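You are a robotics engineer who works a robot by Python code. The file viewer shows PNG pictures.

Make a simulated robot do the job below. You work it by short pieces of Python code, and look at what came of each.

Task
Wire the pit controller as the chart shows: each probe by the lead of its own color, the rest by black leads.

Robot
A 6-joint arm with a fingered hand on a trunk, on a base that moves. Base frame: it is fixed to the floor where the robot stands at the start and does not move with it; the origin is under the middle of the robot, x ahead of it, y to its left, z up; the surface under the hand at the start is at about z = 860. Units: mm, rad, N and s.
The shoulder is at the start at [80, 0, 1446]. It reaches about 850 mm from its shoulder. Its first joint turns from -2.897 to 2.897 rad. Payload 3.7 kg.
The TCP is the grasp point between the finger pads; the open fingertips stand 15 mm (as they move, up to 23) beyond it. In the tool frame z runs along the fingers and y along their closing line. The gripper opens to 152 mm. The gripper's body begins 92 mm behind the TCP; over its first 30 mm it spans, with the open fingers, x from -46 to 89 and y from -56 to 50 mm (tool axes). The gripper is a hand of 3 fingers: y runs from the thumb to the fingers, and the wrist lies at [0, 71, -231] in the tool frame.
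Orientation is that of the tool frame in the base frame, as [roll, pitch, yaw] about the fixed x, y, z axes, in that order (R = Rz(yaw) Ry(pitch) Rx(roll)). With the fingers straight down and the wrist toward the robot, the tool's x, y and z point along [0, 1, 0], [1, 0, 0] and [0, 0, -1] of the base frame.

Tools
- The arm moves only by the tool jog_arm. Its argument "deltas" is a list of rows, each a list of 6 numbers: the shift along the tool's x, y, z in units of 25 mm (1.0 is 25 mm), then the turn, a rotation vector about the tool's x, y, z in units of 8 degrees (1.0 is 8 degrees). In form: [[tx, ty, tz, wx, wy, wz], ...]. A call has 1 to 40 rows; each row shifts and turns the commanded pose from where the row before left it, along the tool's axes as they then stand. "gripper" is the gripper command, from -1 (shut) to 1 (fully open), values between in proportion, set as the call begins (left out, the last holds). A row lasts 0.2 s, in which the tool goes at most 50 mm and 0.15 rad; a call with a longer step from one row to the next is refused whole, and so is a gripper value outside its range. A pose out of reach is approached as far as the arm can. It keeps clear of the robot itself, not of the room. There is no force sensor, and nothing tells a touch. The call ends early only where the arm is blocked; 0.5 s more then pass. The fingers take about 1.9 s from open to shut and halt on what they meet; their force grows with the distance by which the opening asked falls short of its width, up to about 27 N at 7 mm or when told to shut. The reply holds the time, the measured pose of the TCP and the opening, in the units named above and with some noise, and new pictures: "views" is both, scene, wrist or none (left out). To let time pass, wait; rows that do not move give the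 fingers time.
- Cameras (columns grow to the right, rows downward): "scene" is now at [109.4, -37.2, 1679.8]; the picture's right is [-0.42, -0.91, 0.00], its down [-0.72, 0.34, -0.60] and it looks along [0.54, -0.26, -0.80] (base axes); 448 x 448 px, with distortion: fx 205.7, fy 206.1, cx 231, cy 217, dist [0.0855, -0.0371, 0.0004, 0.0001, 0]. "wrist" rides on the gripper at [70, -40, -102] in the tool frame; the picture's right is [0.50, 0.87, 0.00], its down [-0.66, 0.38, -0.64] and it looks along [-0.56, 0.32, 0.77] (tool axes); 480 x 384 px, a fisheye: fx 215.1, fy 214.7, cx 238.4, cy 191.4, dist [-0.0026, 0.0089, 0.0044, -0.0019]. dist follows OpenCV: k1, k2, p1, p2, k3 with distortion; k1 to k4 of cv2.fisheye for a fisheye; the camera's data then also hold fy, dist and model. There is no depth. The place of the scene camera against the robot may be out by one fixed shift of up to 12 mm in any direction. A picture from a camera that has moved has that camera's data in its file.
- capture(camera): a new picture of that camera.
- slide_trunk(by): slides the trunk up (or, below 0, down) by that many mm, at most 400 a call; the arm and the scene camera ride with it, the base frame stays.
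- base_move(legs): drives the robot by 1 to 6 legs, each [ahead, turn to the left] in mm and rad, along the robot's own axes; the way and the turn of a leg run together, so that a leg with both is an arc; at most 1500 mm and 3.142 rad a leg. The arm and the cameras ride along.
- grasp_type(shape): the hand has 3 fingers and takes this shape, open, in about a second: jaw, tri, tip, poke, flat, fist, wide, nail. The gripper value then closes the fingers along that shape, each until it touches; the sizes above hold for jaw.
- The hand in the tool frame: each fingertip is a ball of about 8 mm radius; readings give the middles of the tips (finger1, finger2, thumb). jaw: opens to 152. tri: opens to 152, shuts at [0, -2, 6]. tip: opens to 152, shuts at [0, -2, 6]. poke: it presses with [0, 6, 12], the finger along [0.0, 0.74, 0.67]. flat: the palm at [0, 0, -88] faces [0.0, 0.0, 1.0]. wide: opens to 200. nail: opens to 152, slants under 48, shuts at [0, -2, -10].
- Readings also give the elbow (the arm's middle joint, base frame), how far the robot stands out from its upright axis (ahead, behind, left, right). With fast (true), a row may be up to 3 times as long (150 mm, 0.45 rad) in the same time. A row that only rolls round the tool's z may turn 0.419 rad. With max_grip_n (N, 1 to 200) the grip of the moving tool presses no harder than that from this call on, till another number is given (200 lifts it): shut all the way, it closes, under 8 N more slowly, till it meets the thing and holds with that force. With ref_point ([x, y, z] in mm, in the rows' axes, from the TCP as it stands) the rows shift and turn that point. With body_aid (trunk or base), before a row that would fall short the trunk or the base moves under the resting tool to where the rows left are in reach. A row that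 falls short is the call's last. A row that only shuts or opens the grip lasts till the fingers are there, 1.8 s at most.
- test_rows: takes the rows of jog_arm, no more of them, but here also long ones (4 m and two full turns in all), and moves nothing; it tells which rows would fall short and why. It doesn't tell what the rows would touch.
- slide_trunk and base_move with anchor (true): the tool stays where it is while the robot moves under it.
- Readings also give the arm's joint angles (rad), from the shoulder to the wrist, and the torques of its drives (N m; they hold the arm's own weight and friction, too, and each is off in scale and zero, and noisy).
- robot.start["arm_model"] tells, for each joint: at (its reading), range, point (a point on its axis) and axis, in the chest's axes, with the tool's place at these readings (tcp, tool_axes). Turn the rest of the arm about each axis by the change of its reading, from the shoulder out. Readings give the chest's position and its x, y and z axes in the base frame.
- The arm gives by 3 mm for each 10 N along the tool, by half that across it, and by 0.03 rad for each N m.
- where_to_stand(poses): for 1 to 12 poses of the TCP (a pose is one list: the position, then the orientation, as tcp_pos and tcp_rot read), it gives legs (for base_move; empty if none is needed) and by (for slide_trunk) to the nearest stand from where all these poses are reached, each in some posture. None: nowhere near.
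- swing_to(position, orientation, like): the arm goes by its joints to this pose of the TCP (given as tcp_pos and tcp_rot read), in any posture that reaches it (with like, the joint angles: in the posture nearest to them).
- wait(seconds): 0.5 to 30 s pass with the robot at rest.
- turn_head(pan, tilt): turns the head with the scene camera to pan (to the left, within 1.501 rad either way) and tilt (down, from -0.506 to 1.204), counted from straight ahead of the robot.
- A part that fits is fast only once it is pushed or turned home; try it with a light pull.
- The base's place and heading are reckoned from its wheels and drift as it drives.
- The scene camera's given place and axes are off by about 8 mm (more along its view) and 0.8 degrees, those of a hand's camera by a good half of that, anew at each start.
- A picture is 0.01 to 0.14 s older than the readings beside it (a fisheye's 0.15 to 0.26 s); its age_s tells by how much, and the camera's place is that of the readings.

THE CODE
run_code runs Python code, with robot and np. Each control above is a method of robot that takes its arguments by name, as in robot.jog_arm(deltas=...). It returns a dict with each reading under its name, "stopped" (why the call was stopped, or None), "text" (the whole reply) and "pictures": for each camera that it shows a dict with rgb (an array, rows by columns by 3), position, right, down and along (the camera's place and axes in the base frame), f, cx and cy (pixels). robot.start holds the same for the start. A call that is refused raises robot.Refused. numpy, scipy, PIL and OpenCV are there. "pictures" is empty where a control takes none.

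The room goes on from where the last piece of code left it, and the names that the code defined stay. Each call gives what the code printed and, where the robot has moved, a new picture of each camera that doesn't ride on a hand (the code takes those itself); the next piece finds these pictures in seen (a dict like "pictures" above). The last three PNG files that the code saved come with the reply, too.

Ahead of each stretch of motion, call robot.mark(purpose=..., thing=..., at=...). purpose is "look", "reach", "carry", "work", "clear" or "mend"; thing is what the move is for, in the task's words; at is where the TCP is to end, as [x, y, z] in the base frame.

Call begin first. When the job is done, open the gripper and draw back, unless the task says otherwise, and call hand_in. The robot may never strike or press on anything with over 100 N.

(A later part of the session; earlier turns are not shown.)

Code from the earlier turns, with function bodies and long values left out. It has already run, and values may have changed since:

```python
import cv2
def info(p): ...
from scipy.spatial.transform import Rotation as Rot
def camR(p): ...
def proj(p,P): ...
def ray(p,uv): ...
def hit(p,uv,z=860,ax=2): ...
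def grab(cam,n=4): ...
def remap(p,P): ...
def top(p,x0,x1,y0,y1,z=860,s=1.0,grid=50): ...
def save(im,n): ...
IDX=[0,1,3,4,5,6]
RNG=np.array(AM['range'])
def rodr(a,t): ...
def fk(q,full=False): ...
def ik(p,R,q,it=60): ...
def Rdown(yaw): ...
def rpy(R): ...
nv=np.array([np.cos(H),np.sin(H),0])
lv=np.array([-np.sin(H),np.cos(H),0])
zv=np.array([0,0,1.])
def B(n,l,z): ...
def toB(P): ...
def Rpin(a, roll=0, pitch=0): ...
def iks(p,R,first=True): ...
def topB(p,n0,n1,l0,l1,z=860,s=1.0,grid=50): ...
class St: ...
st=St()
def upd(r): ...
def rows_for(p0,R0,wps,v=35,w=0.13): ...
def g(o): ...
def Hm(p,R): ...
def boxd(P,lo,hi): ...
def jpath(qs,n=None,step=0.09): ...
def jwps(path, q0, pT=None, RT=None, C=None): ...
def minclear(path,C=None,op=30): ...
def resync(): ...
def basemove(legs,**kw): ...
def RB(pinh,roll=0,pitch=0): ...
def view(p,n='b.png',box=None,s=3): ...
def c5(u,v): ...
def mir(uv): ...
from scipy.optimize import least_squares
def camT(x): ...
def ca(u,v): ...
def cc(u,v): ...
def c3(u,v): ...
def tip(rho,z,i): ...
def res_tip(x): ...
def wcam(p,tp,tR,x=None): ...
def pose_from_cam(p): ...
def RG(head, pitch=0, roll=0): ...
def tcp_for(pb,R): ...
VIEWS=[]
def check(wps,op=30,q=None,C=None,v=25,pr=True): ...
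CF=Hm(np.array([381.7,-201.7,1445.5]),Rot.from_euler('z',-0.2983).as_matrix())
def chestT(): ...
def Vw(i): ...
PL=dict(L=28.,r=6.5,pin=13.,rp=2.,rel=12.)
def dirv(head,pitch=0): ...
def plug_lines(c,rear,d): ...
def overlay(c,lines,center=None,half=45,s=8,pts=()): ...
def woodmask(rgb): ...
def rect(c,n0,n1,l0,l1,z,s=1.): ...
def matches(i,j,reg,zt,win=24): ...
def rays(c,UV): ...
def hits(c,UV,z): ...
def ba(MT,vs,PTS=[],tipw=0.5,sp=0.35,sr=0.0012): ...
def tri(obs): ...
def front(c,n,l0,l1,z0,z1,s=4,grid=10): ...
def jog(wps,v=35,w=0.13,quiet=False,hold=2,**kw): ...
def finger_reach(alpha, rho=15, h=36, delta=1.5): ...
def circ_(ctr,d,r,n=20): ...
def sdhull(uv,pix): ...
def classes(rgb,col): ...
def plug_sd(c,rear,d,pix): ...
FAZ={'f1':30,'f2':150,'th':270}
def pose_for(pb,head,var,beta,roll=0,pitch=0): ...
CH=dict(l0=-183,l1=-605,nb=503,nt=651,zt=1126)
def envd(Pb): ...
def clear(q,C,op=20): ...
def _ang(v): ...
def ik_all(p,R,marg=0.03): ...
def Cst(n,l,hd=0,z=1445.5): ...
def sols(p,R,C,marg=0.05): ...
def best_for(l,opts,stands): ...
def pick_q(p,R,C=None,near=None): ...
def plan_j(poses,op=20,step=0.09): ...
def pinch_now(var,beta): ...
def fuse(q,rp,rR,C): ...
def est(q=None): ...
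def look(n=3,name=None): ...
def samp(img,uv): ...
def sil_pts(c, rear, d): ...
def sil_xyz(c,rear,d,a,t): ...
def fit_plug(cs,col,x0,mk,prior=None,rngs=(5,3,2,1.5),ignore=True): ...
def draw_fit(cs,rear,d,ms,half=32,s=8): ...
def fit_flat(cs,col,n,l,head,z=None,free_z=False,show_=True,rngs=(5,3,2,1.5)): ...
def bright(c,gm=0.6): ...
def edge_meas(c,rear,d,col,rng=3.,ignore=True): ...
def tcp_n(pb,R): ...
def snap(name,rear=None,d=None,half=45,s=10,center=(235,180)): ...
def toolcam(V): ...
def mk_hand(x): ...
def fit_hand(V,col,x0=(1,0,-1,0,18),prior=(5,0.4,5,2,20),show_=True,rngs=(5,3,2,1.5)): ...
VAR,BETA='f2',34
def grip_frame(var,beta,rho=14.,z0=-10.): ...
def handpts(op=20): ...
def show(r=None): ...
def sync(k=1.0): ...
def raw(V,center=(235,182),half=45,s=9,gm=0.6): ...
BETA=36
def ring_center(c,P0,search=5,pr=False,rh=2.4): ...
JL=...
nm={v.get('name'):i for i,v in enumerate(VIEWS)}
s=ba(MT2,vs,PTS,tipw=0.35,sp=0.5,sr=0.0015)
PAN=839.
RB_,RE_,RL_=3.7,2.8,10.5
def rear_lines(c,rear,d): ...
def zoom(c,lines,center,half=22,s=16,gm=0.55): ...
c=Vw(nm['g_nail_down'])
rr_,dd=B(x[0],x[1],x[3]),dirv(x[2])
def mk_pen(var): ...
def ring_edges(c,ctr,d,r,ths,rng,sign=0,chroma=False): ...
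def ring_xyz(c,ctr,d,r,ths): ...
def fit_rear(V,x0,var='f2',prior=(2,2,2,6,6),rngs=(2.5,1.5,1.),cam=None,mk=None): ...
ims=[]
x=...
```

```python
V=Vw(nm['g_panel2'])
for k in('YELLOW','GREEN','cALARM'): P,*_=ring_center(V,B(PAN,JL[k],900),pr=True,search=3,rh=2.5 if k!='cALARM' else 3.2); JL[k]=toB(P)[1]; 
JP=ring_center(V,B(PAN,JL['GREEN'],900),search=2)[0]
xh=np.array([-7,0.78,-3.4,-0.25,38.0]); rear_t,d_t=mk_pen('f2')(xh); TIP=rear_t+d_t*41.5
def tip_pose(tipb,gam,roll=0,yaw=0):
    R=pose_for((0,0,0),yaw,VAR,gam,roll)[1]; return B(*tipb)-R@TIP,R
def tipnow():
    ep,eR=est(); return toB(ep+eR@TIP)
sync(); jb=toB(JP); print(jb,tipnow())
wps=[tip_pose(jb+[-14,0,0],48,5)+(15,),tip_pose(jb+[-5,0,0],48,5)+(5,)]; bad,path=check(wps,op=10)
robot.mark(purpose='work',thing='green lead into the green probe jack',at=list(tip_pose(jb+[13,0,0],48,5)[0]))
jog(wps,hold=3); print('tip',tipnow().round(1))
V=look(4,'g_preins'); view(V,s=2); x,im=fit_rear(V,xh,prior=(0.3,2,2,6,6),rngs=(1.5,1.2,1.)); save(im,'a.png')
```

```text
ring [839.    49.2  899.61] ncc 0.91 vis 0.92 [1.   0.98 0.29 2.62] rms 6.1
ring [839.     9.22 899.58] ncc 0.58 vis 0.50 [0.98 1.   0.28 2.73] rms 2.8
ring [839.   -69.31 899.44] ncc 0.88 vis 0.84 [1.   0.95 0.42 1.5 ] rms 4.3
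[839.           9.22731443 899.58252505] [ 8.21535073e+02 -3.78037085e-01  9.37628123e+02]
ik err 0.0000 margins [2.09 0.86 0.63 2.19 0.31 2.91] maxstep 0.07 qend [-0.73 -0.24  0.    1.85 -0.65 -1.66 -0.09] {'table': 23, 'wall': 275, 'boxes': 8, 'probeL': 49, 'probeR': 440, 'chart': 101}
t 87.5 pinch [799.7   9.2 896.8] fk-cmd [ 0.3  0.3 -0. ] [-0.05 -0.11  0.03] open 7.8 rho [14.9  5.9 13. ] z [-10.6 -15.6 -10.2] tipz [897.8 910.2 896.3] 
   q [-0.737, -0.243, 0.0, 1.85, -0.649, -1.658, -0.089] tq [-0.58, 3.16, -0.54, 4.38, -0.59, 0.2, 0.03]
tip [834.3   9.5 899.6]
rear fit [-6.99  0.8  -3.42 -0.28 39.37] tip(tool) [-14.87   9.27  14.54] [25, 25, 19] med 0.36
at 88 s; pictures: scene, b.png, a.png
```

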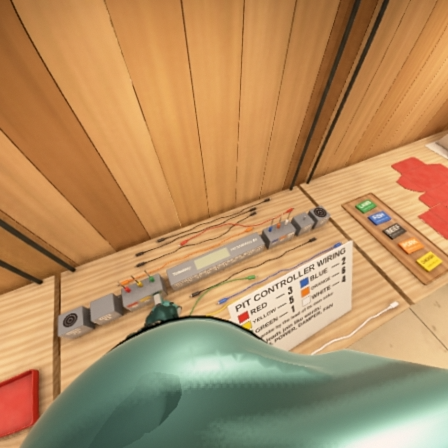

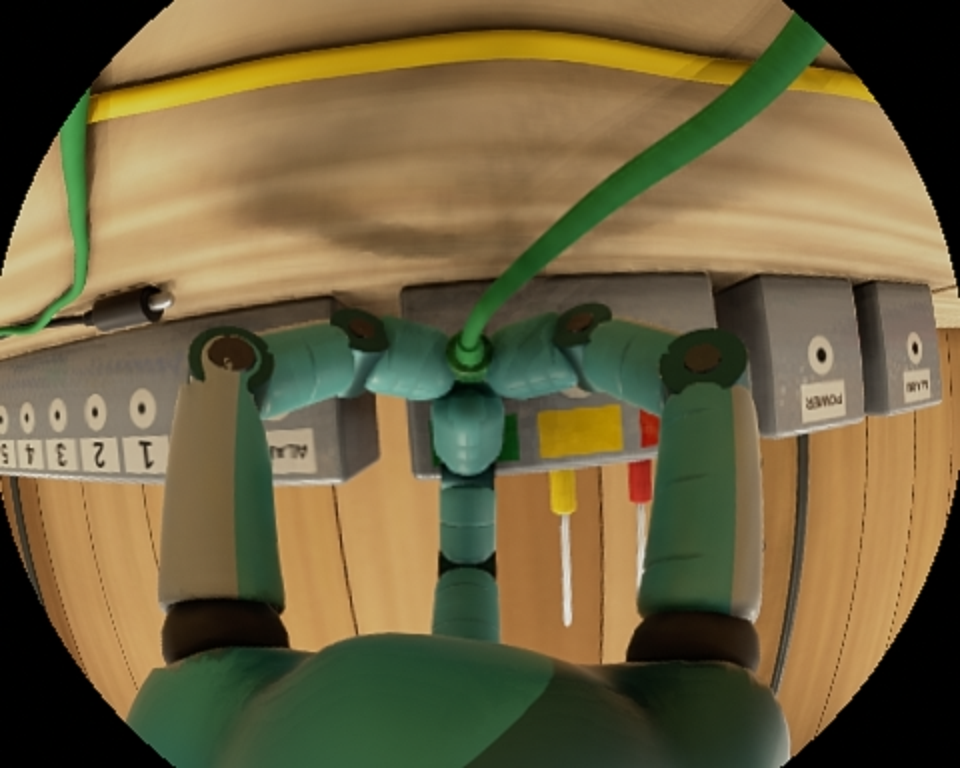

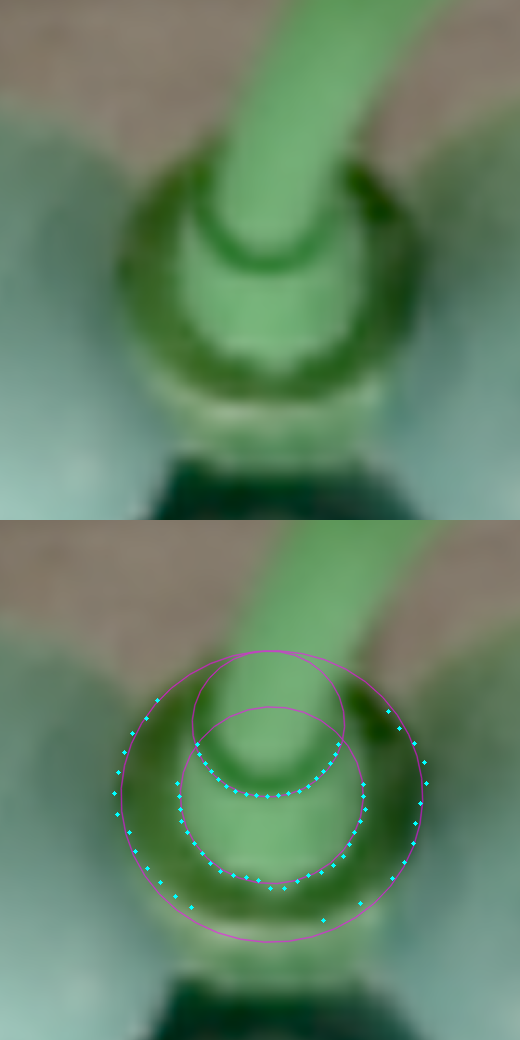

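```python
V2=Vw(nm['g_panel2']); JZ={}
for k in list(JL)[:12]:
    P,ncc,vis,rms=ring_center(V2,B(PAN,JL[k],900),search=4,rh=3.2 if k in('ALARM','POWER','cALARM','cPOWER') else 2.5); JL[k]=toB(P)[1]
print({k:round(v,1) for k,v in JL.items()})
ZJ=899.6
def localize(V,pr=True,sp=(0.8,0.8,0.8),sr=0.002,keys=None,search=4):
    obs=[]
    for k in(keys or JL):
        P0=B(PAN,JL[k],ZJ); u=proj(V,P0)
        if np.hypot(u[0]-238,u[1]-191)>222 or abs((P0-V['position'])@lv)>2.0*abs((P0-V['position'])@nv): continue
        P,ncc,vis,rms=ring_center(V,P0,search=search,rh=3.2 if k[-3:] in('ARM','WER','PER','FAN') else 2.5)
        if ncc>0.72 and vis>0.6 and rms<9: obs.append((k,P0,proj(V,P),toB(P-P0)[1:].round(1)))
    p=VIEWS[-1] if 'tp' not in V else V
    def cam(x): return wcam(p,p['tp']+B(*x[:3]),Rot.from_rotvec(x[3:]).as_matrix()@p['tR'])
    s=least_squares(lambda x:np.concatenate([(proj(cam(x),P0)-uv)/0.2 for k,P0,uv,e in obs]+[x[:3]/np.array(sp),x[3:]/sr]),np.zeros(6),loss='soft_l1',x_scale=[1,1,1,.002,.002,.002])
    if pr: print('loc',[(k,e.tolist()) for k,_,_,e in obs],'->',s.x[:3].round(2),np.degrees(s.x[3:]).round(2),'rms %.2f'%np.sqrt(np.mean(s.fun**2)))
    return p['tp']+B(*s.x[:3]),Rot.from_rotvec(s.x[3:]).as_matrix()@p['tR']
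tp,tR=localize(V); print(toB(tp+tR@TIP).round(2),jb)
for i in range(2):
    jog([(st.cp+B(4,0,0),st.cR,2)],hold=2); print('tip',tipnow().round(1))
    V=look(3,'g_ins%d'%i); tp,tR=localize(V); print(toB(tp+tR@TIP).round(2)); x,im=fit_rear(V,xh,prior=(2,2,2,6,6),rngs=(1.5,1.2,1.))
save(im,'a.png')
```

```text
{'ALARM': np.float64(263.7), 'POWER': np.float64(174.0), 'RED': np.float64(89.2), 'YELLOW': np.float64(49.2), 'GREEN': np.float64(9.2), 'cALARM': np.float64(-69.3), 'cPOWER': np.float64(-106.5), 'j1': np.float64(-143.6), 'j2': np.float64(-180.9), 'j3': np.float64(-218.2), 'j4': np.float64(-255.4), 'j5': np.float64(-292.7), 'j6': -327, 'cDAMPER': -364, 'cFAN': -401, 'BLUE': -479, 'ORANGE': -519, 'WHITE': -559, 'DAMPER': -644, 'FAN': -735}
loc [('ALARM', [1.5, -0.6]), ('POWER', [0.9, -0.6]), ('j1', [-0.8, -0.6]), ('j2', [-0.9, -0.6]), ('j3', [-0.8, -0.6])] -> [0.79 0.04 0.58] [-0.   -0.   -0.04] rms 0.35
[835.08   9.57 900.16] [839.           9.22731443 899.58252505]
t 88.8 pinch [803.9   8.7 896.9] fk-cmd [ 0.4 -0.1 -0. ] [-0.09 -0.14 -0.03] open 7.9 rho [14.9  5.9 13. ] z [-10.6 -15.6 -10.2] tipz [897.9 910.2 896.3] 
   q [-0.724, -0.234, 0.0, 1.843, -0.651, -1.653, -0.099] tq [0.06, 3.06, -0.45, 5.09, -0.6, 0.26, 0.0]
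tip [838.4   9.1 899.6]
loc [('POWER', [0.0, -0.4]), ('j1', [-0.8, -0.3]), ('j2', [-0.9, -0.3]), ('j3', [-0.9, -0.3])] -> [0.37 0.32 0.36] [ 0.02 -0.01  0.02] rms 0.22
[838.8    9.4  899.99]
rear fit [-6.84  0.8  -3.47 -0.1  39.52] tip(tool) [-14.82   9.39  14.73] [25, 25, 19] med 0.38
t 90.1 pinch [807.5   9.4 897.5] fk-cmd [0.  0.5 0.6] [-0.11 -0.1  -0.14] open 7.8 rho [14.9  5.9 13. ] z [-10.6 -15.6 -10.2] tipz [898.5 910.8 897. ] 
   q [-0.716, -0.225, 0.0, 1.838, -0.651, -1.651, -0.108] tq [-0.18, 4.8, -0.34, 5.29, -0.71, 0.89, 0.1]
tip [842.    9.7 900.3]
loc [('POWER', [-0.4, -0.2]), ('j1', [0.6, -0.1]), ('j2', [0.6, -0.1]), ('j3', [0.6, -0.1])] -> [-0.41 -0.09  0.2 ] [ 0.02 -0.01  0.01] rms 0.17
[841.63   9.61 900.45]
rear fit [-7.22  0.89 -3.31 -0.56 36.47] tip(tool) [-15.86   9.72  13.03] [20, 25, 19] med 0.25
at 90 s; pictures: scene, a.png
```

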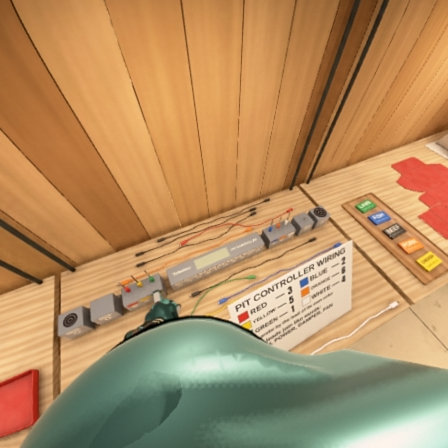

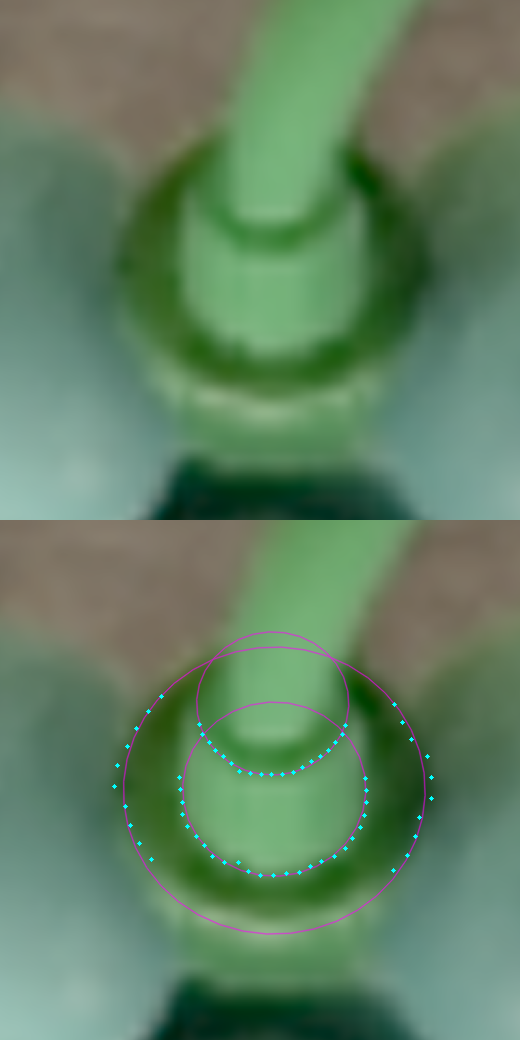

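```python
def pinch_cmd():
    return toB(st.cp+st.cR@grip_frame(VAR,0)[0])
def probe(name,x0):
    V=look(3,name); tp,tR=localize(V,pr=False); x,im=fit_rear(V,x0,prior=(1.5,2,2,6,8),rngs=(2,1.5,1.2,1.)); rear_t,d_t=mk_pen(VAR)(x)
    dB=toB(tR@d_t); print('  tip',toB(tp+tR@(rear_t+41.5*d_t)).round(1),'rear',toB(tp+tR@rear_t).round(1),'pitch %.1f yaw %.1f'%(np.degrees(np.arcsin(dB[2])),np.degrees(np.arctan2(dB[1],dB[0]))),'lag',toB(tp-st.cp).round(1))
    return x,im
pb=pinch_cmd(); print(pb)
jog([pose_for(pb+[1,0,1],0,VAR,51,5)+(1,)],w=0.025,hold=2)
xh2,im=probe('g_ins2',(-7.2,0.85,-3.3,-0.4,39)); save(im,'a.png')
```

```text
[807.43411777   8.86097529 896.89793364]
t 91.6 pinch [807.7   9.3 897.4] fk-cmd [-0.7  0.5 -0.6] [-0.07  0.43  0.05] open 7.8 rho [14.9  5.9 13. ] z [-10.6 -15.6 -10.2] tipz [898.4 910.9 896.9] 
   q [-0.738, -0.239, 0.0, 1.827, -0.675, -1.62, -0.054] tq [-0.24, 5.24, -0.78, 6.06, -1.27, 0.94, 0.26]
rear fit [-6.58  0.85 -3.25 -0.27 38.88] tip(tool) [-15.39   9.64  14.44] [21, 25, 19] med 0.41
  tip [842.1   9.5 901.4] rear [801.4  10.4 893.1] pitch 11.6 yaw -1.3 lag [-1.2  0.3 -0.5]
at 92 s; pictures: scene, a.png
```

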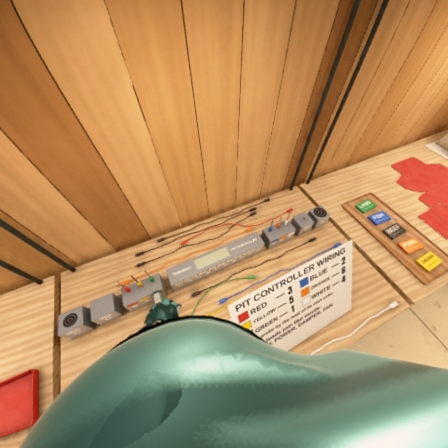

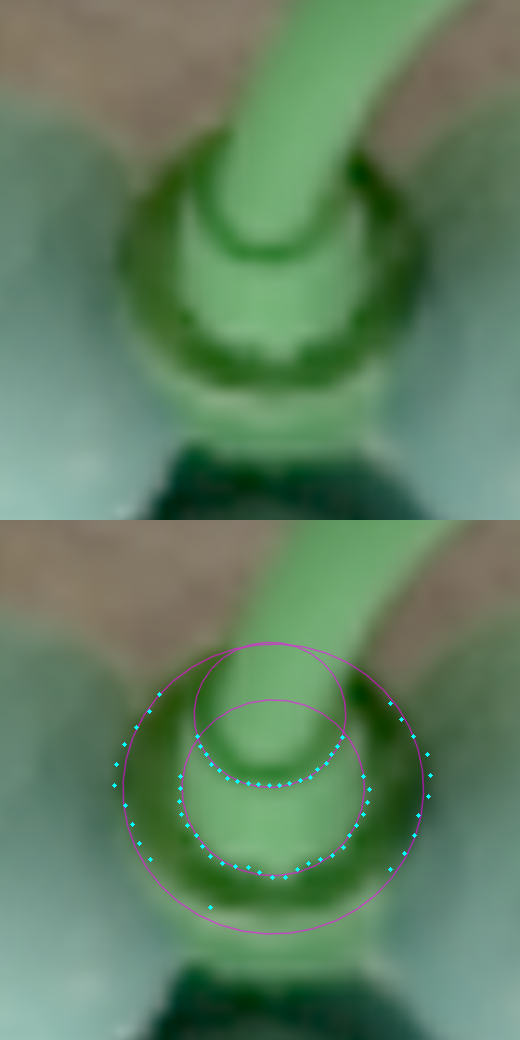

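```python
for i in range(2):
    pb=pinch_cmd()
    jog([pose_for(pb+[0.4,0,2.8],0,VAR,53,5)+(1,)],w=0.02,hold=2)
    xh2,im=probe('g_ins3%d'%i,xh2+[0,0,0,0,4]); ims=[im] if i==0 else ims+[im]
save(np.hstack(ims),'a.png')
```

```text
t 93.3 pinch [808.2   8.6 900.4] fk-cmd [-0.7 -0.2 -0.4] [-0.04  0.54  0.18] open 7.4 rho [14.9  6.7 13. ] z [-10.6 -14.1 -10.2] tipz [901.4 913.7 899.9] 
   q [-0.752, -0.251, 0.0, 1.829, -0.696, -1.602, -0.021] tq [0.21, 4.9, -0.57, 5.84, -1.37, 0.94, 0.32]
rear fit [-6.48  0.57 -2.31  7.95 40.23] tip(tool) [-12.38  14.44  14.12] [32, 12, 12] med 0.77
  tip [842.4  14.4 906.4] rear [802.3   9.3 897.3] pitch 12.8 yaw 7.2 lag [-0.7 -0.4  0. ]
t 94.9 pinch [809.2   8.4 904.7] fk-cmd [-0.  -0.5  1.2] [-0.08  0.16 -0.13] open 7.4 rho [13.7  7.8 13. ] z [-11.7 -10.7 -10.2] tipz [907.2 916.9 904.2] 
   q [-0.754, -0.25, 0.0, 1.84, -0.702, -1.613, -0.019] tq [-1.46, 4.39, -0.69, 4.83, -0.53, 0.62, -0.06]
rear fit [-7.31  0.46  0.36  3.23 38.6 ] tip(tool) [-15.83  12.37  11.01] [25, 1, 11] med 0.81
  tip [842.4  10.5 913.3] rear [802.2   9.1 902.9] pitch 14.4 yaw 1.9 lag [ 0.2 -0.4  0.8]
at 95 s; pictures: scene, a.png
```

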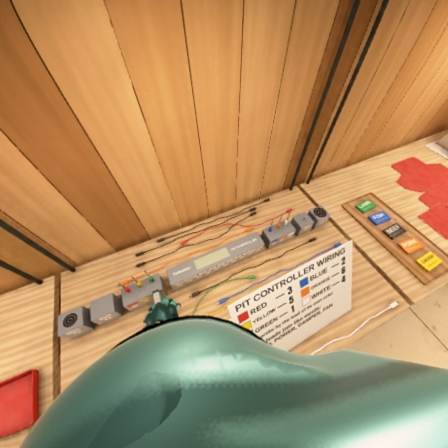

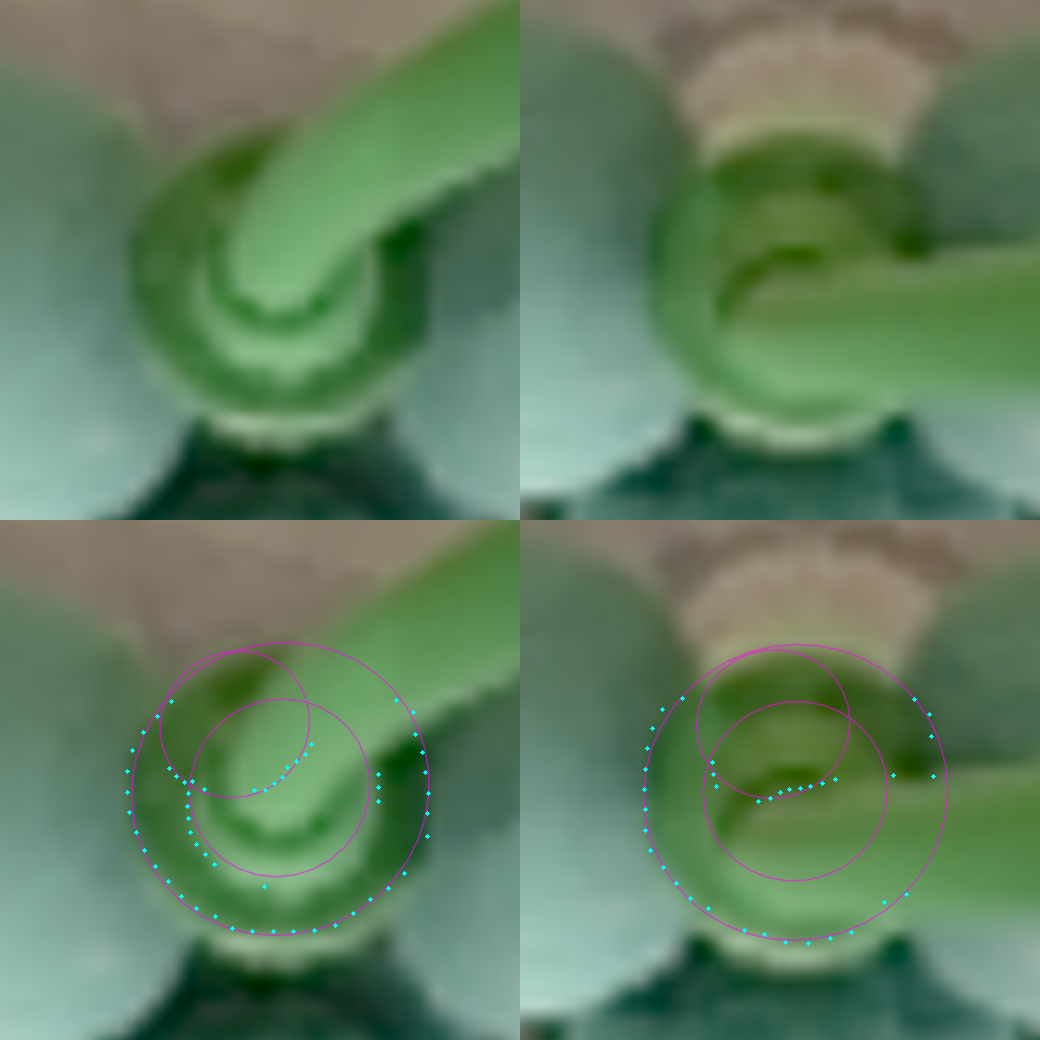

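```python
def handpts(op=20):
    P=[(74.5,-42.6,-108,13),(50,-28,-118,8),(0,0,-115,48),(0,0,-140,46),(0,15,-165,42),(0,45,-200,42),(0,71,-231,48)]
    rho=op/2+8
    for az in(30,150,270):
        c,s_=np.cos(np.radians(az)),np.sin(np.radians(az))
        for r_,z_,w in((rho,-10,8),(rho+12,-13.5,8.5),(rho+24,-17,9),(rho*0.85+37,-30,9),(rho*0.7+50,-43,11),(rho*0.35+47,-66,11),(42,-88,14)): P.append((r_*c,r_*s_,z_,w))
    return np.array(P,float)
V=Vw(len(VIEWS)-1); tp,tR=localize(V); print(toB(tp+tR@grip_frame(VAR,0)[0]).round(1),pinch_cmd().round(1))
x_=np.array([-7,0.6,-1.0,0,60.]); c=toolcam(V); 
for b in(60,):
  for up in(-2,-1,0): x_[2]=up; x_[4]=b; rr_,dd=mk_pen(VAR)(x_); print(b,up,proj(c,rr_).round(2),proj(c,rr_-dd*RL_).round(2),toB(tp+tR@(rr_+41.5*dd)).round(1))
save(raw(V,center=(235,178),half=25,s=16),'a.png')
```

```text
loc [('j1', [-0.3, 0.4]), ('j2', [-0.5, 0.6]), ('j3', [-0.5, 0.5])] -> [ 0.2   0.1  -0.39] [ 0.03 -0.01  0.02] rms 0.21
[809.4   8.5 904.3] [809.2   8.9 903.5]
60 -2 [233.93 182.95] [233.44 186.09] [843.4   9.6 898.1]
60 -1 [233.92 184.85] [233.43 188.18] [843.5   9.5 899.1]
60 0 [233.91 186.74] [233.42 190.26] [843.7   9.4 900.1]
at 95 s; pictures: a.png
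```

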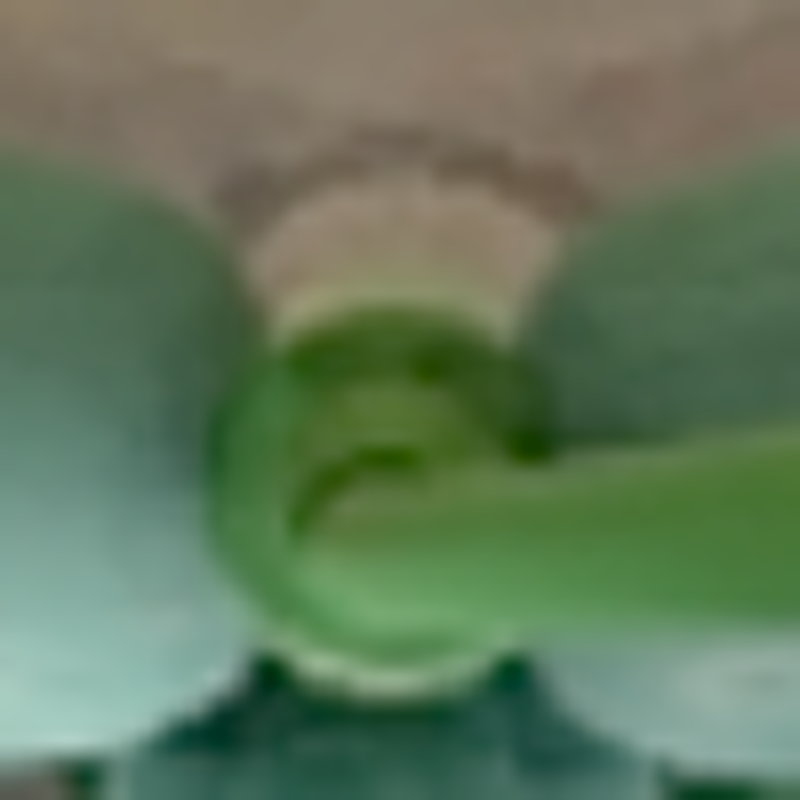

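```python
def lagrep():
    V=look(2,'push'); tp,tR=localize(V,pr=False); print('  loc pinch',toB(tp+tR@grip_frame(VAR,0)[0]).round(1),'cmd',pinch_cmd().round(1)); return raw(V,center=(235,180),half=25,s=10)
ims=[]
wp=pose_for((810.5,8.8,901.2),0,VAR,60,5); check([wp],op=10)
jog([wp+(1.5,)],w=0.04,hold=2); ims.append(lagrep())
for i in range(2):
    jog([(st.cp+B(3,0,0),st.cR,1.5)],hold=2); ims.append(lagrep())
save(np.hstack(ims),'a.png')
```

```text
ik err 0.0000 margins [2.04 0.88 0.76 2.08 0.44 2.84] maxstep 0.09 qend [-0.82 -0.27  0.    1.77 -0.79 -1.53  0.16] {'table': 11, 'wall': 271, 'boxes': 7, 'probeL': 45, 'probeR': 440, 'chart': 99}
t 96.6 pinch [810.6   9.  901.9] fk-cmd [0.1 0.2 0.7] [-0.01  0.18 -0.01] open 7.8 rho [13.7  7.8 13. ] z [-11.7 -10.7 -10.2] tipz [904.2 915.  901.4] 
   q [-0.82, -0.272, 0.0, 1.773, -0.784, -1.534, 0.155] tq [-0.52, 4.69, -0.64, 5.83, -1.0, 1.13, 0.02]
  loc pinch [810.4   8.7 901.6] cmd [810.5   8.8 901.2]
t 97.9 pinch [812.3   8.5 901.4] fk-cmd [-1.2 -0.3  0.1] [-0.02  0.33  0.1 ] open 8.6 rho [14.2  7.8 13. ] z [-12.6 -10.7 -10.2] tipz [904.3 914.5 900.9] 
   q [-0.81, -0.271, 0.0, 1.772, -0.782, -1.527, 0.145] tq [-0.54, 5.39, -0.65, 5.89, -1.34, 1.0, 0.32]
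  loc pinch [812.    8.3 901.7] cmd [813.5   8.8 901.2]
t 99.2 pinch [814.1   8.2 901.1] fk-cmd [-2.4 -0.5 -0.2] [-0.01  0.34  0.1 ] open 8.4 rho [14.2  7.8 13. ] z [-12.6 -10.7 -10.2] tipz [904.  914.2 900.6] 
   q [-0.803, -0.267, 0.0, 1.768, -0.782, -1.522, 0.14] tq [0.46, 7.1, -0.63, 6.12, -1.61, 1.31, 0.37]
  loc pinch [813.5   8.  901.5] cmd [816.5   8.8 901.2]
at 99 s; pictures: scene, a.png
```

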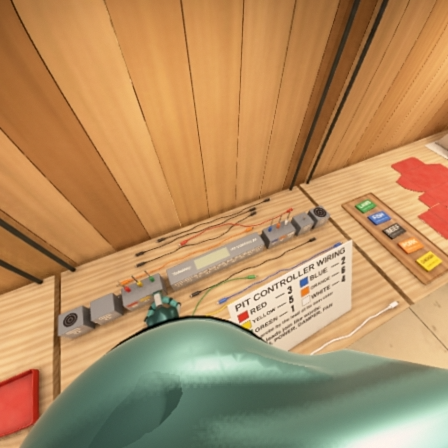

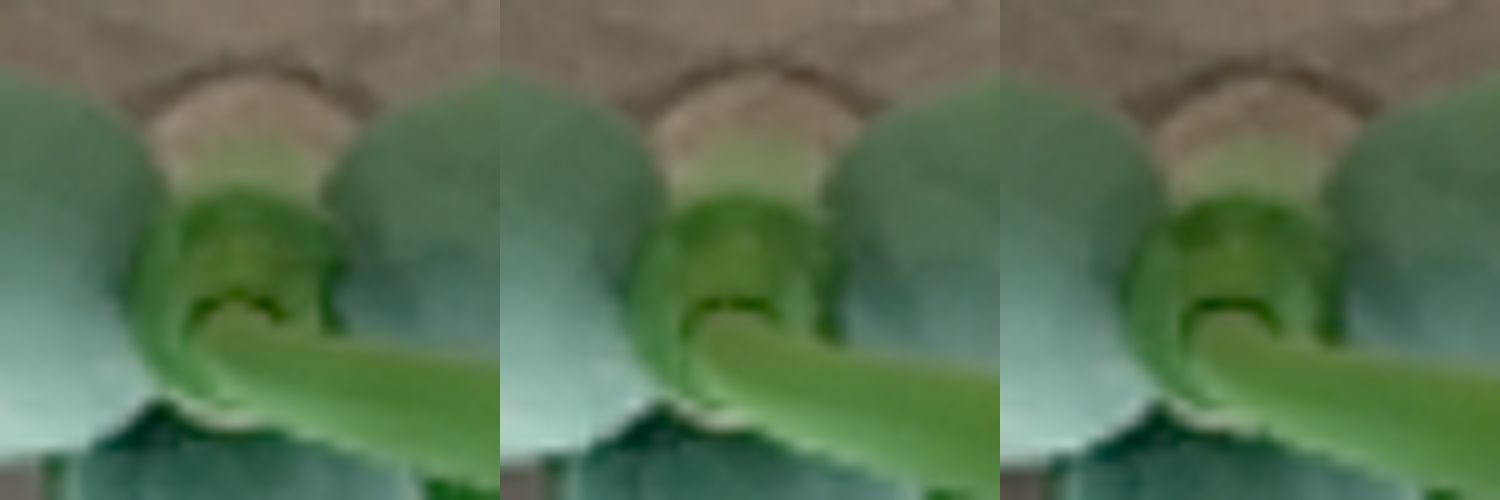

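```python
import inspect
print(CH, PL, FAZ, TIP, BETA)
V=look(3,'now')
save(V['rgb'],'w.png') if False else None
```

```text
{'l0': -183, 'l1': -605, 'nb': 503, 'nt': 651, 'zt': 1126} {'L': 28.0, 'r': 6.1, 'pin': 13.5, 'rp': 2.0, 'rel': 12.0} {'f1': 30, 'f2': 150, 'th': 270} [-15.36937234   9.56508758  13.91931424] 36
at 99 s; pictures: none, as the robot has not moved
```

```python
view(V,'w.png',s=2)
save(raw(V,half=45,s=10),'z.png')
S=grab('scene',4); view(S,'s.png',s=2)
print(toB(st.p), pinch_cmd(), st.r['text'])
```

```text
[825.31612599   7.02724598 901.9       ] [816.5   8.8 901.2] clock: 99.2
tcp_pos: [794.0, -225.3, 901.9]
tcp_rot: [2.354, 0.777, 1.947]
opening: 8.4
shape: nail
fingertips: [[11.9, 7.7, -12.6], [-6.9, 3.7, -10.7], [0.1, -13.0, -10.2]]
joint angles: [-0.803, -0.267, 0.0, 1.768, -0.782, -1.522, 0.14]
joint torques: [0.46, 7.1, -0.63, 6.12, -1.61, 1.31, 0.37]
elbow: [409.1, -251.1, 1107.5]
joints allow a turn about the tool's z of: [1.396, -2.443]
trunk travel left (down, up): [-806.0, 34.0]
robot x, y, heading: [379.9, -201.3, -0.303]
stands out: [416.0, 268.0, 304.0, 304.0]
chest position: [379.7, -200.7, 1445.5]
chest axes: [[0.9559, -0.2938, 0.0015], [0.2938, 0.9559, 0.0001], [-0.0014, 0.0003, 1.0]]
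head pan, tilt: [-0.438, 0.925]
at 99 s; pictures: w.png, z.png, s.png
```

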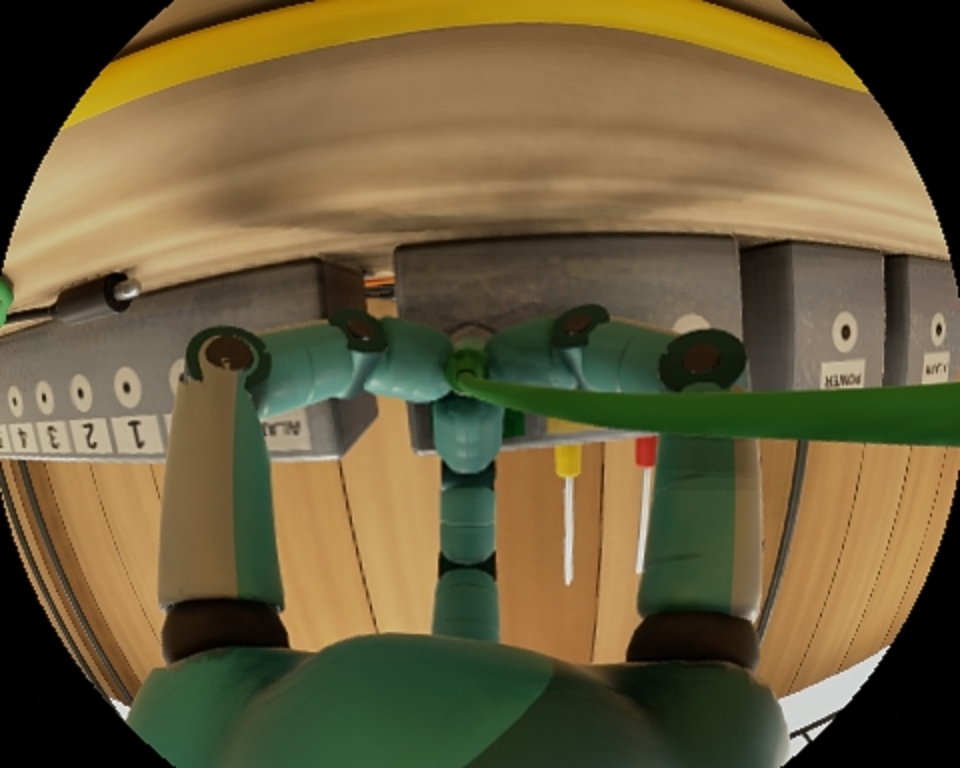

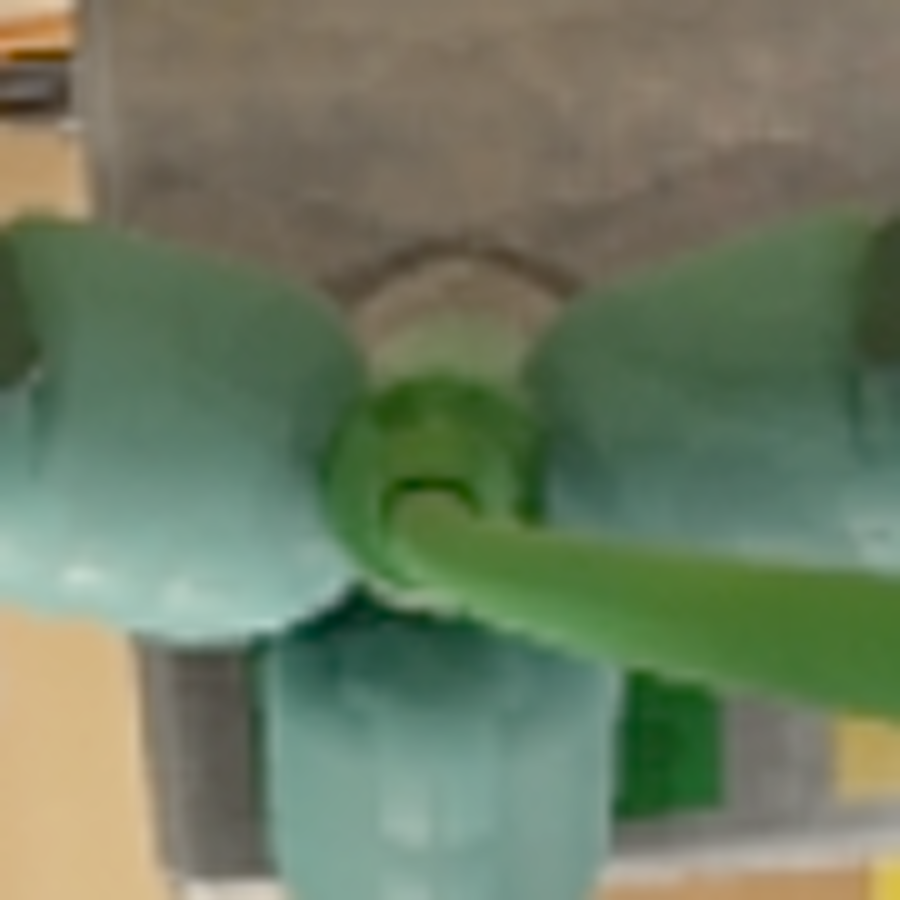

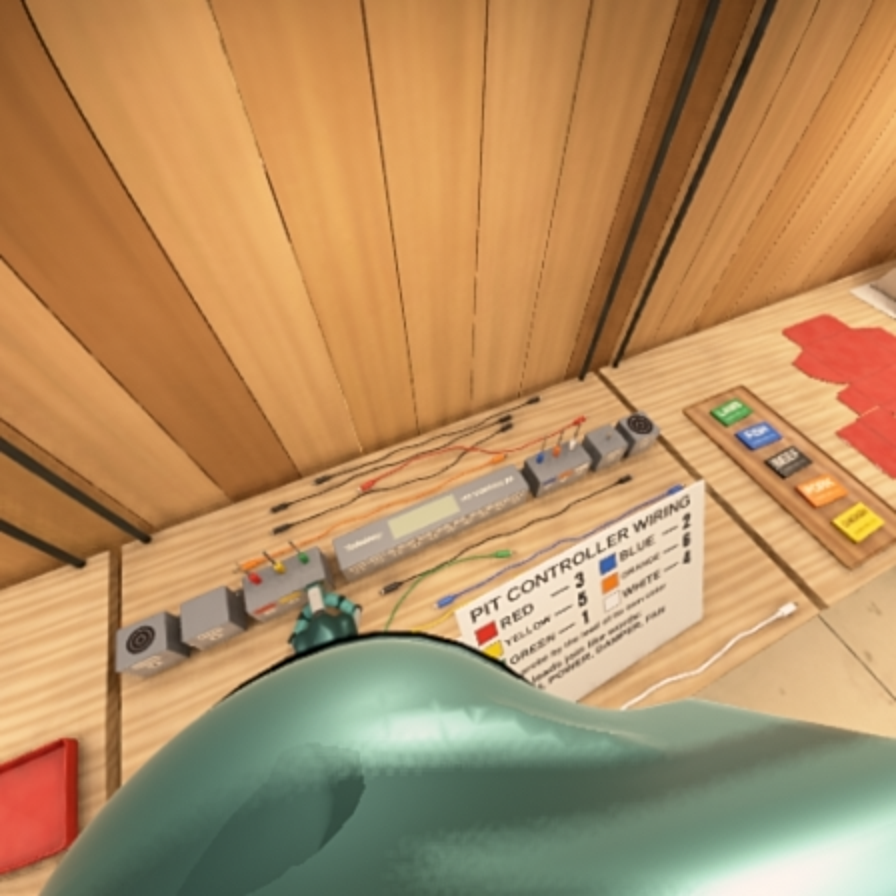

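```python
robot.mark(purpose='work',thing='green lead plug into the GREEN probe jack',at=list(map(float,st.cp+nv*3)))
jog([(st.cp+nv*3.0,st.cR,3)],hold=3)
im=lagrep(); save(im,'z.png'); print(st.tips, st.r['joint torques'], st.r['opening'])
```

```text
t 100.5 pinch [815.6   7.7 900.3] fk-cmd [-3.9 -1.1 -1. ] [-0.05  0.38  0.06] open 8.7 rho [14.2  7.7 13. ] z [-12.6 -12.3 -10.2] tipz [903.2 914.1 899.8] 
   q [-0.796, -0.264, 0.0, 1.763, -0.782, -1.518, 0.136] tq [0.31, 7.54, -0.77, 6.16, -1.72, 1.62, 0.44]
  loc pinch [814.4   7.8 901.1] cmd [819.5   8.8 901.2]
[[ 11.9   7.7 -12.6]
 [ -6.6   3.9 -12.3]
 [  0.1 -13.  -10.2]] [0.31, 7.54, -0.77, 6.16, -1.72, 1.62, 0.44] 8.7
at 101 s; pictures: scene, z.png
```

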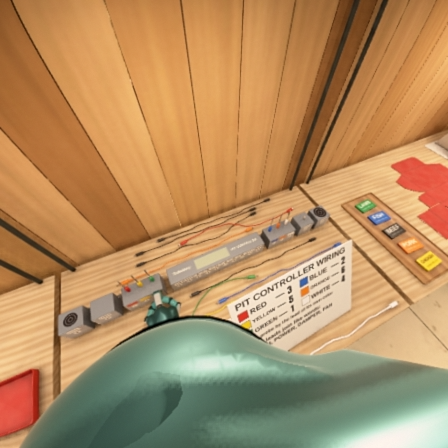

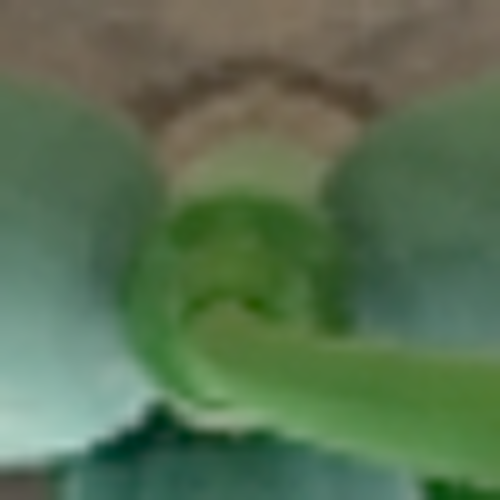

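```python
robot.mark(purpose='work',thing='light pull on the green plug to try its seat',at=list(map(float,st.cp-nv*10)))
jog([(st.cp-nv*7.5,st.cR,3)],hold=3)
im1=lagrep(); print(st.tips, st.r['joint torques'], st.r['opening'])
jog([(st.cp-nv*3,st.cR,3)],hold=3)
im2=lagrep(); print(st.tips, st.r['joint torques'], st.r['opening'])
save(np.hstack([im,im1,im2]),'z.png')
```

```text
t 102.2 pinch [813.9   9.  901.2] fk-cmd [1.9 0.2 0. ] [ 0.07  0.03 -0.07] open 8.1 rho [14.2  8.  13. ] z [-12.6 -11.1 -10.2] tipz [904.1 914.8 900.7] 
   q [-0.812, -0.267, 0.0, 1.765, -0.785, -1.525, 0.154] tq [-1.1, 3.86, -0.7, 4.27, -0.27, 0.82, -0.24]
  loc pinch [813.9   8.4 901.3] cmd [812.    8.8 901.2]
[[ 11.9   7.7 -12.6]
 [ -6.9   4.1 -11.1]
 [  0.1 -13.  -10.2]] [-1.1, 3.86, -0.7, 4.27, -0.27, 0.82, -0.24] 8.1
t 103.5 pinch [811.6   9.3 901.5] fk-cmd [2.6 0.5 0.3] [ 0.08 -0.   -0.13] open 7.7 rho [14.3  8.  13. ] z [-11.2 -11.1 -10.2] tipz [902.8 915.  900.9] 
   q [-0.822, -0.271, 0.0, 1.768, -0.785, -1.532, 0.164] tq [-1.77, 2.71, -0.86, 4.72, 0.0, 0.63, -0.38]
  loc pinch [812.6   9.  901.4] cmd [809.    8.8 901.2]
[[ 12.5   6.9 -11.2]
 [ -6.9   4.1 -11.1]
 [  0.1 -13.  -10.2]] [-1.77, 2.71, -0.86, 4.72, 0.0, 0.63, -0.38] 7.7
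at 104 s; pictures: scene, z.png
```

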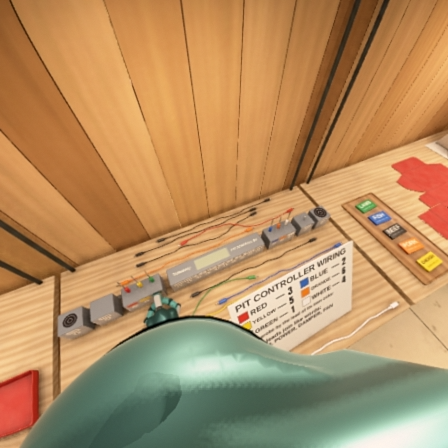

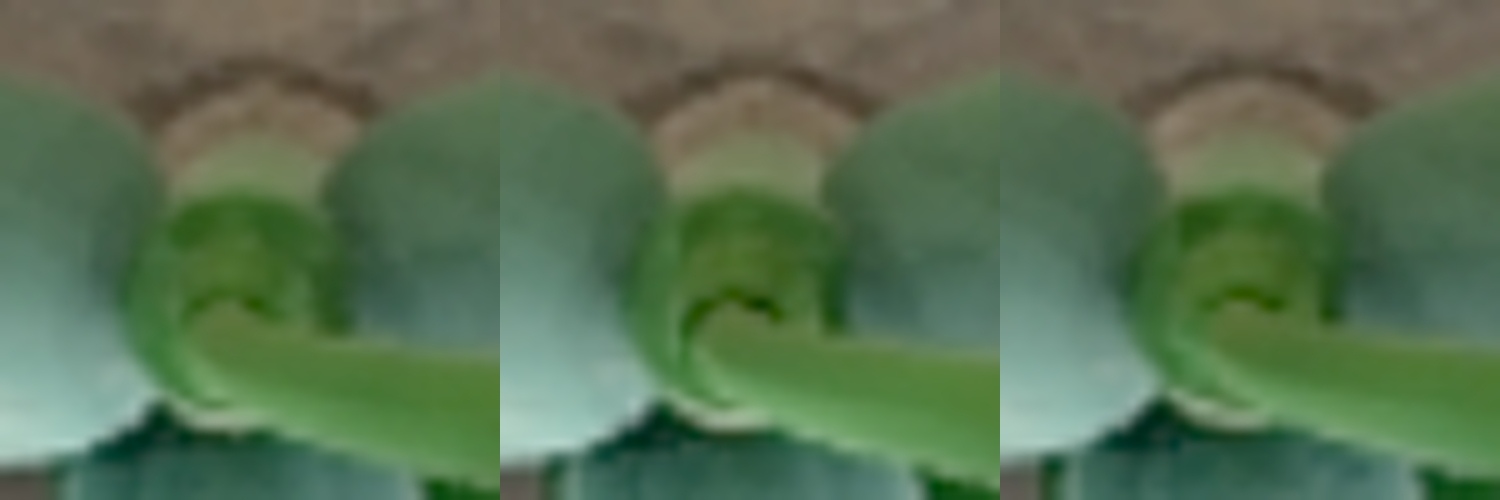

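```python
robot.mark(purpose='work',thing='green lead plug home in the GREEN probe jack',at=list(map(float,st.cp+nv*9)))
p0=st.cp.copy()
jog([(p0+nv*9.5,st.cR,5),(p0+nv*9.5,st.cR),(p0+nv*5.5,st.cR,5)],hold=2)
im1=lagrep(); print(st.tips)
robot.mark(purpose='clear',thing='green lead plug in the GREEN jack',at=list(map(float,st.cp-nv*35+zv*12)))
jog([],hold=3,gripper=g(28))
V=look(3,'rel'); print(st.tips)
im2=raw(V,center=(235,180),half=25,s=10)
save(np.hstack([im1,im2]),'z.png'); view(V,'w.png',s=2)
```

```text
t 105.2 pinch [813.6   8.6 901.1] fk-cmd [-0.9 -0.2 -0.1] [-0.03  0.23 -0.03] open 8.2 rho [14.3  8.  13. ] z [-11.2 -11.1 -10.2] tipz [902.5 914.6 900.6] 
   q [-0.808, -0.267, 0.0, 1.766, -0.784, -1.525, 0.147] tq [-0.54, 4.76, -0.72, 5.76, -0.95, 1.04, 0.08]
  loc pinch [813.5   8.5 901.4] cmd [814.5   8.8 901.2]
[[ 12.5   6.9 -11.2]
 [ -6.9   4.1 -11.1]
 [  0.1 -13.  -10.2]]
t 107.0 pinch [814.2   9.3 901.9] fk-cmd [-0.3  0.5  0.8] [-0.01 -0.1   0.03] open 29.3 rho [21.9 22.7 22.8] z [ -9.4 -10.4  -9.9] tipz [900.2 927.7 896.2] 
   q [-0.81, -0.267, 0.0, 1.766, -0.787, -1.522, 0.15] tq [0.07, 3.47, -0.77, 4.74, -0.93, 0.46, 0.1]
[[ 18.8  11.3  -9.4]
 [-19.8  11.  -10.4]
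 [  0.2 -22.8  -9.9]]
at 107 s; pictures: scene, z.png, w.png
```

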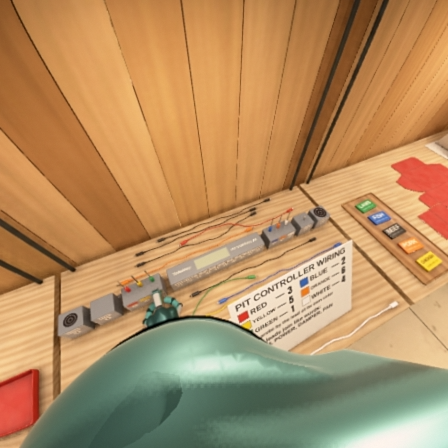

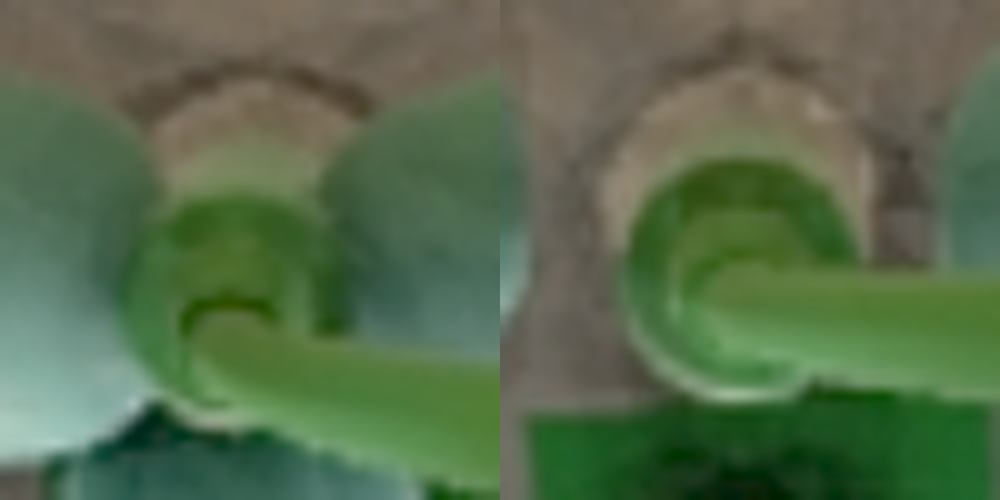

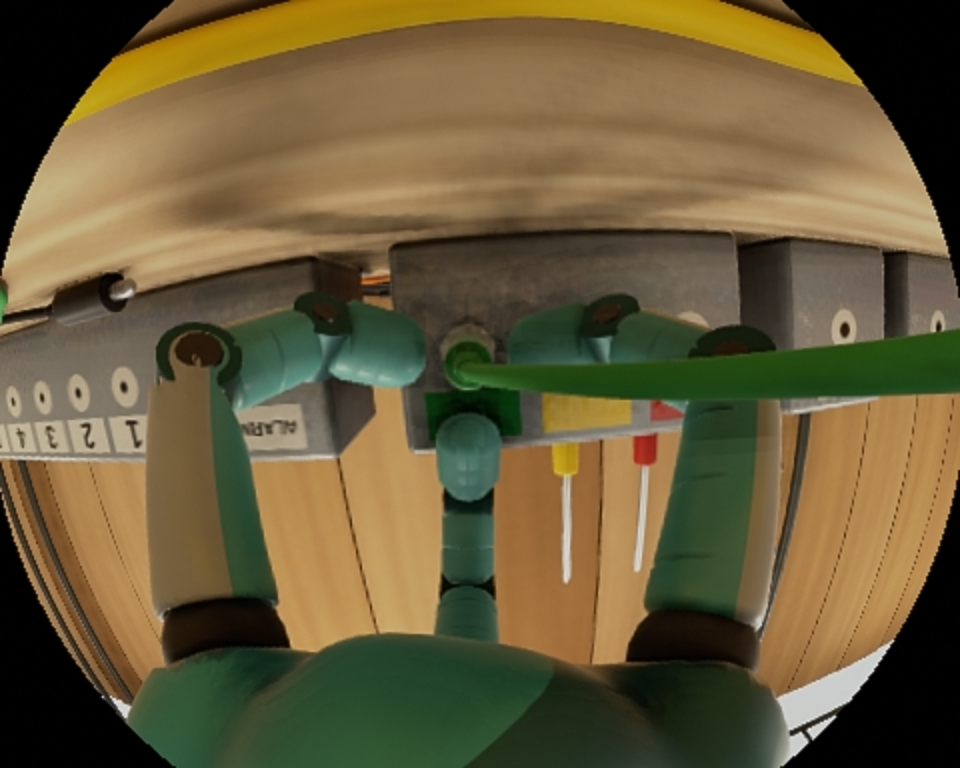

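```python
import json
print(json.dumps(robot.start['arm_model']))
print(RNG, IDX, CF)
T,pts,axs=fk(st.q,True); print(toB(pts@CF[:3,:3].T+CF[:3,3]).round(0))
```

```text
{"at": [0.0829, 0.87441, 0.0, 0.43982, -0.05882, -2.0101, -0.08849], "range": [[-2.86234, 2.86234], [-1.15192, 2.16421], [0.0, 0.0], [0.03491, 2.56563], [-2.86234, 2.86234], [-2.00713, 0.95993], [-3.00197, 3.00197]], "point": [[79.9, 0.0, 98.3], [79.9, 0.0, 0.1], [158.2, -6.5, -65.6], [363.3, -23.5, -192.0], [435.2, -29.5, -247.1], [606.7, -43.7, -292.3], [561.7, -43.7, -345.9]], "axis": [[0.0, 0.0, -1.0], [-0.0827, -0.9966, 0.0], [0.0, 0.0, 0.0], [-0.0827, -0.9966, 0.0], [0.964, -0.08, -0.2537], [-0.0677, -0.9961, 0.0569], [-0.6428, -0.0001, -0.7661]], "slides": [false, false, false, false, false, false, false], "tcp": [536.0, -43.7, -522.8], "tool_axes": [[0.0, 1.0, -0.0001], [1.0, 0.0, 0.0], [0.0, -0.0001, -1.0]]}
[[-2.86234  2.86234]
 [-1.15192  2.16421]
 [ 0.       0.     ]
 [ 0.03491  2.56563]
 [-2.86234  2.86234]
 [-2.00713  0.95993]
 [-3.00197  3.00197]] [0, 1, 3, 4, 5, 6] [[ 9.55837493e-01  2.93895708e-01  0.00000000e+00  3.81700000e+02]
 [-2.93895708e-01  9.55837493e-01 -0.00000000e+00 -2.01700000e+02]
 [-0.00000000e+00  0.00000000e+00  1.00000000e+00  1.44550000e+03]
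 [ 0.00000000e+00  0.00000000e+00  0.00000000e+00  1.00000000e+00]]
[[ 503.  -87. 1544.]
 [ 503.  -87. 1446.]
 [ 464. -128. 1107.]
 [ 520.  -70. 1066.]
 [ 644.   57. 1053.]
 [ 680.   23. 1004.]]
at 107 s; pictures: none, as the robot has not moved
```

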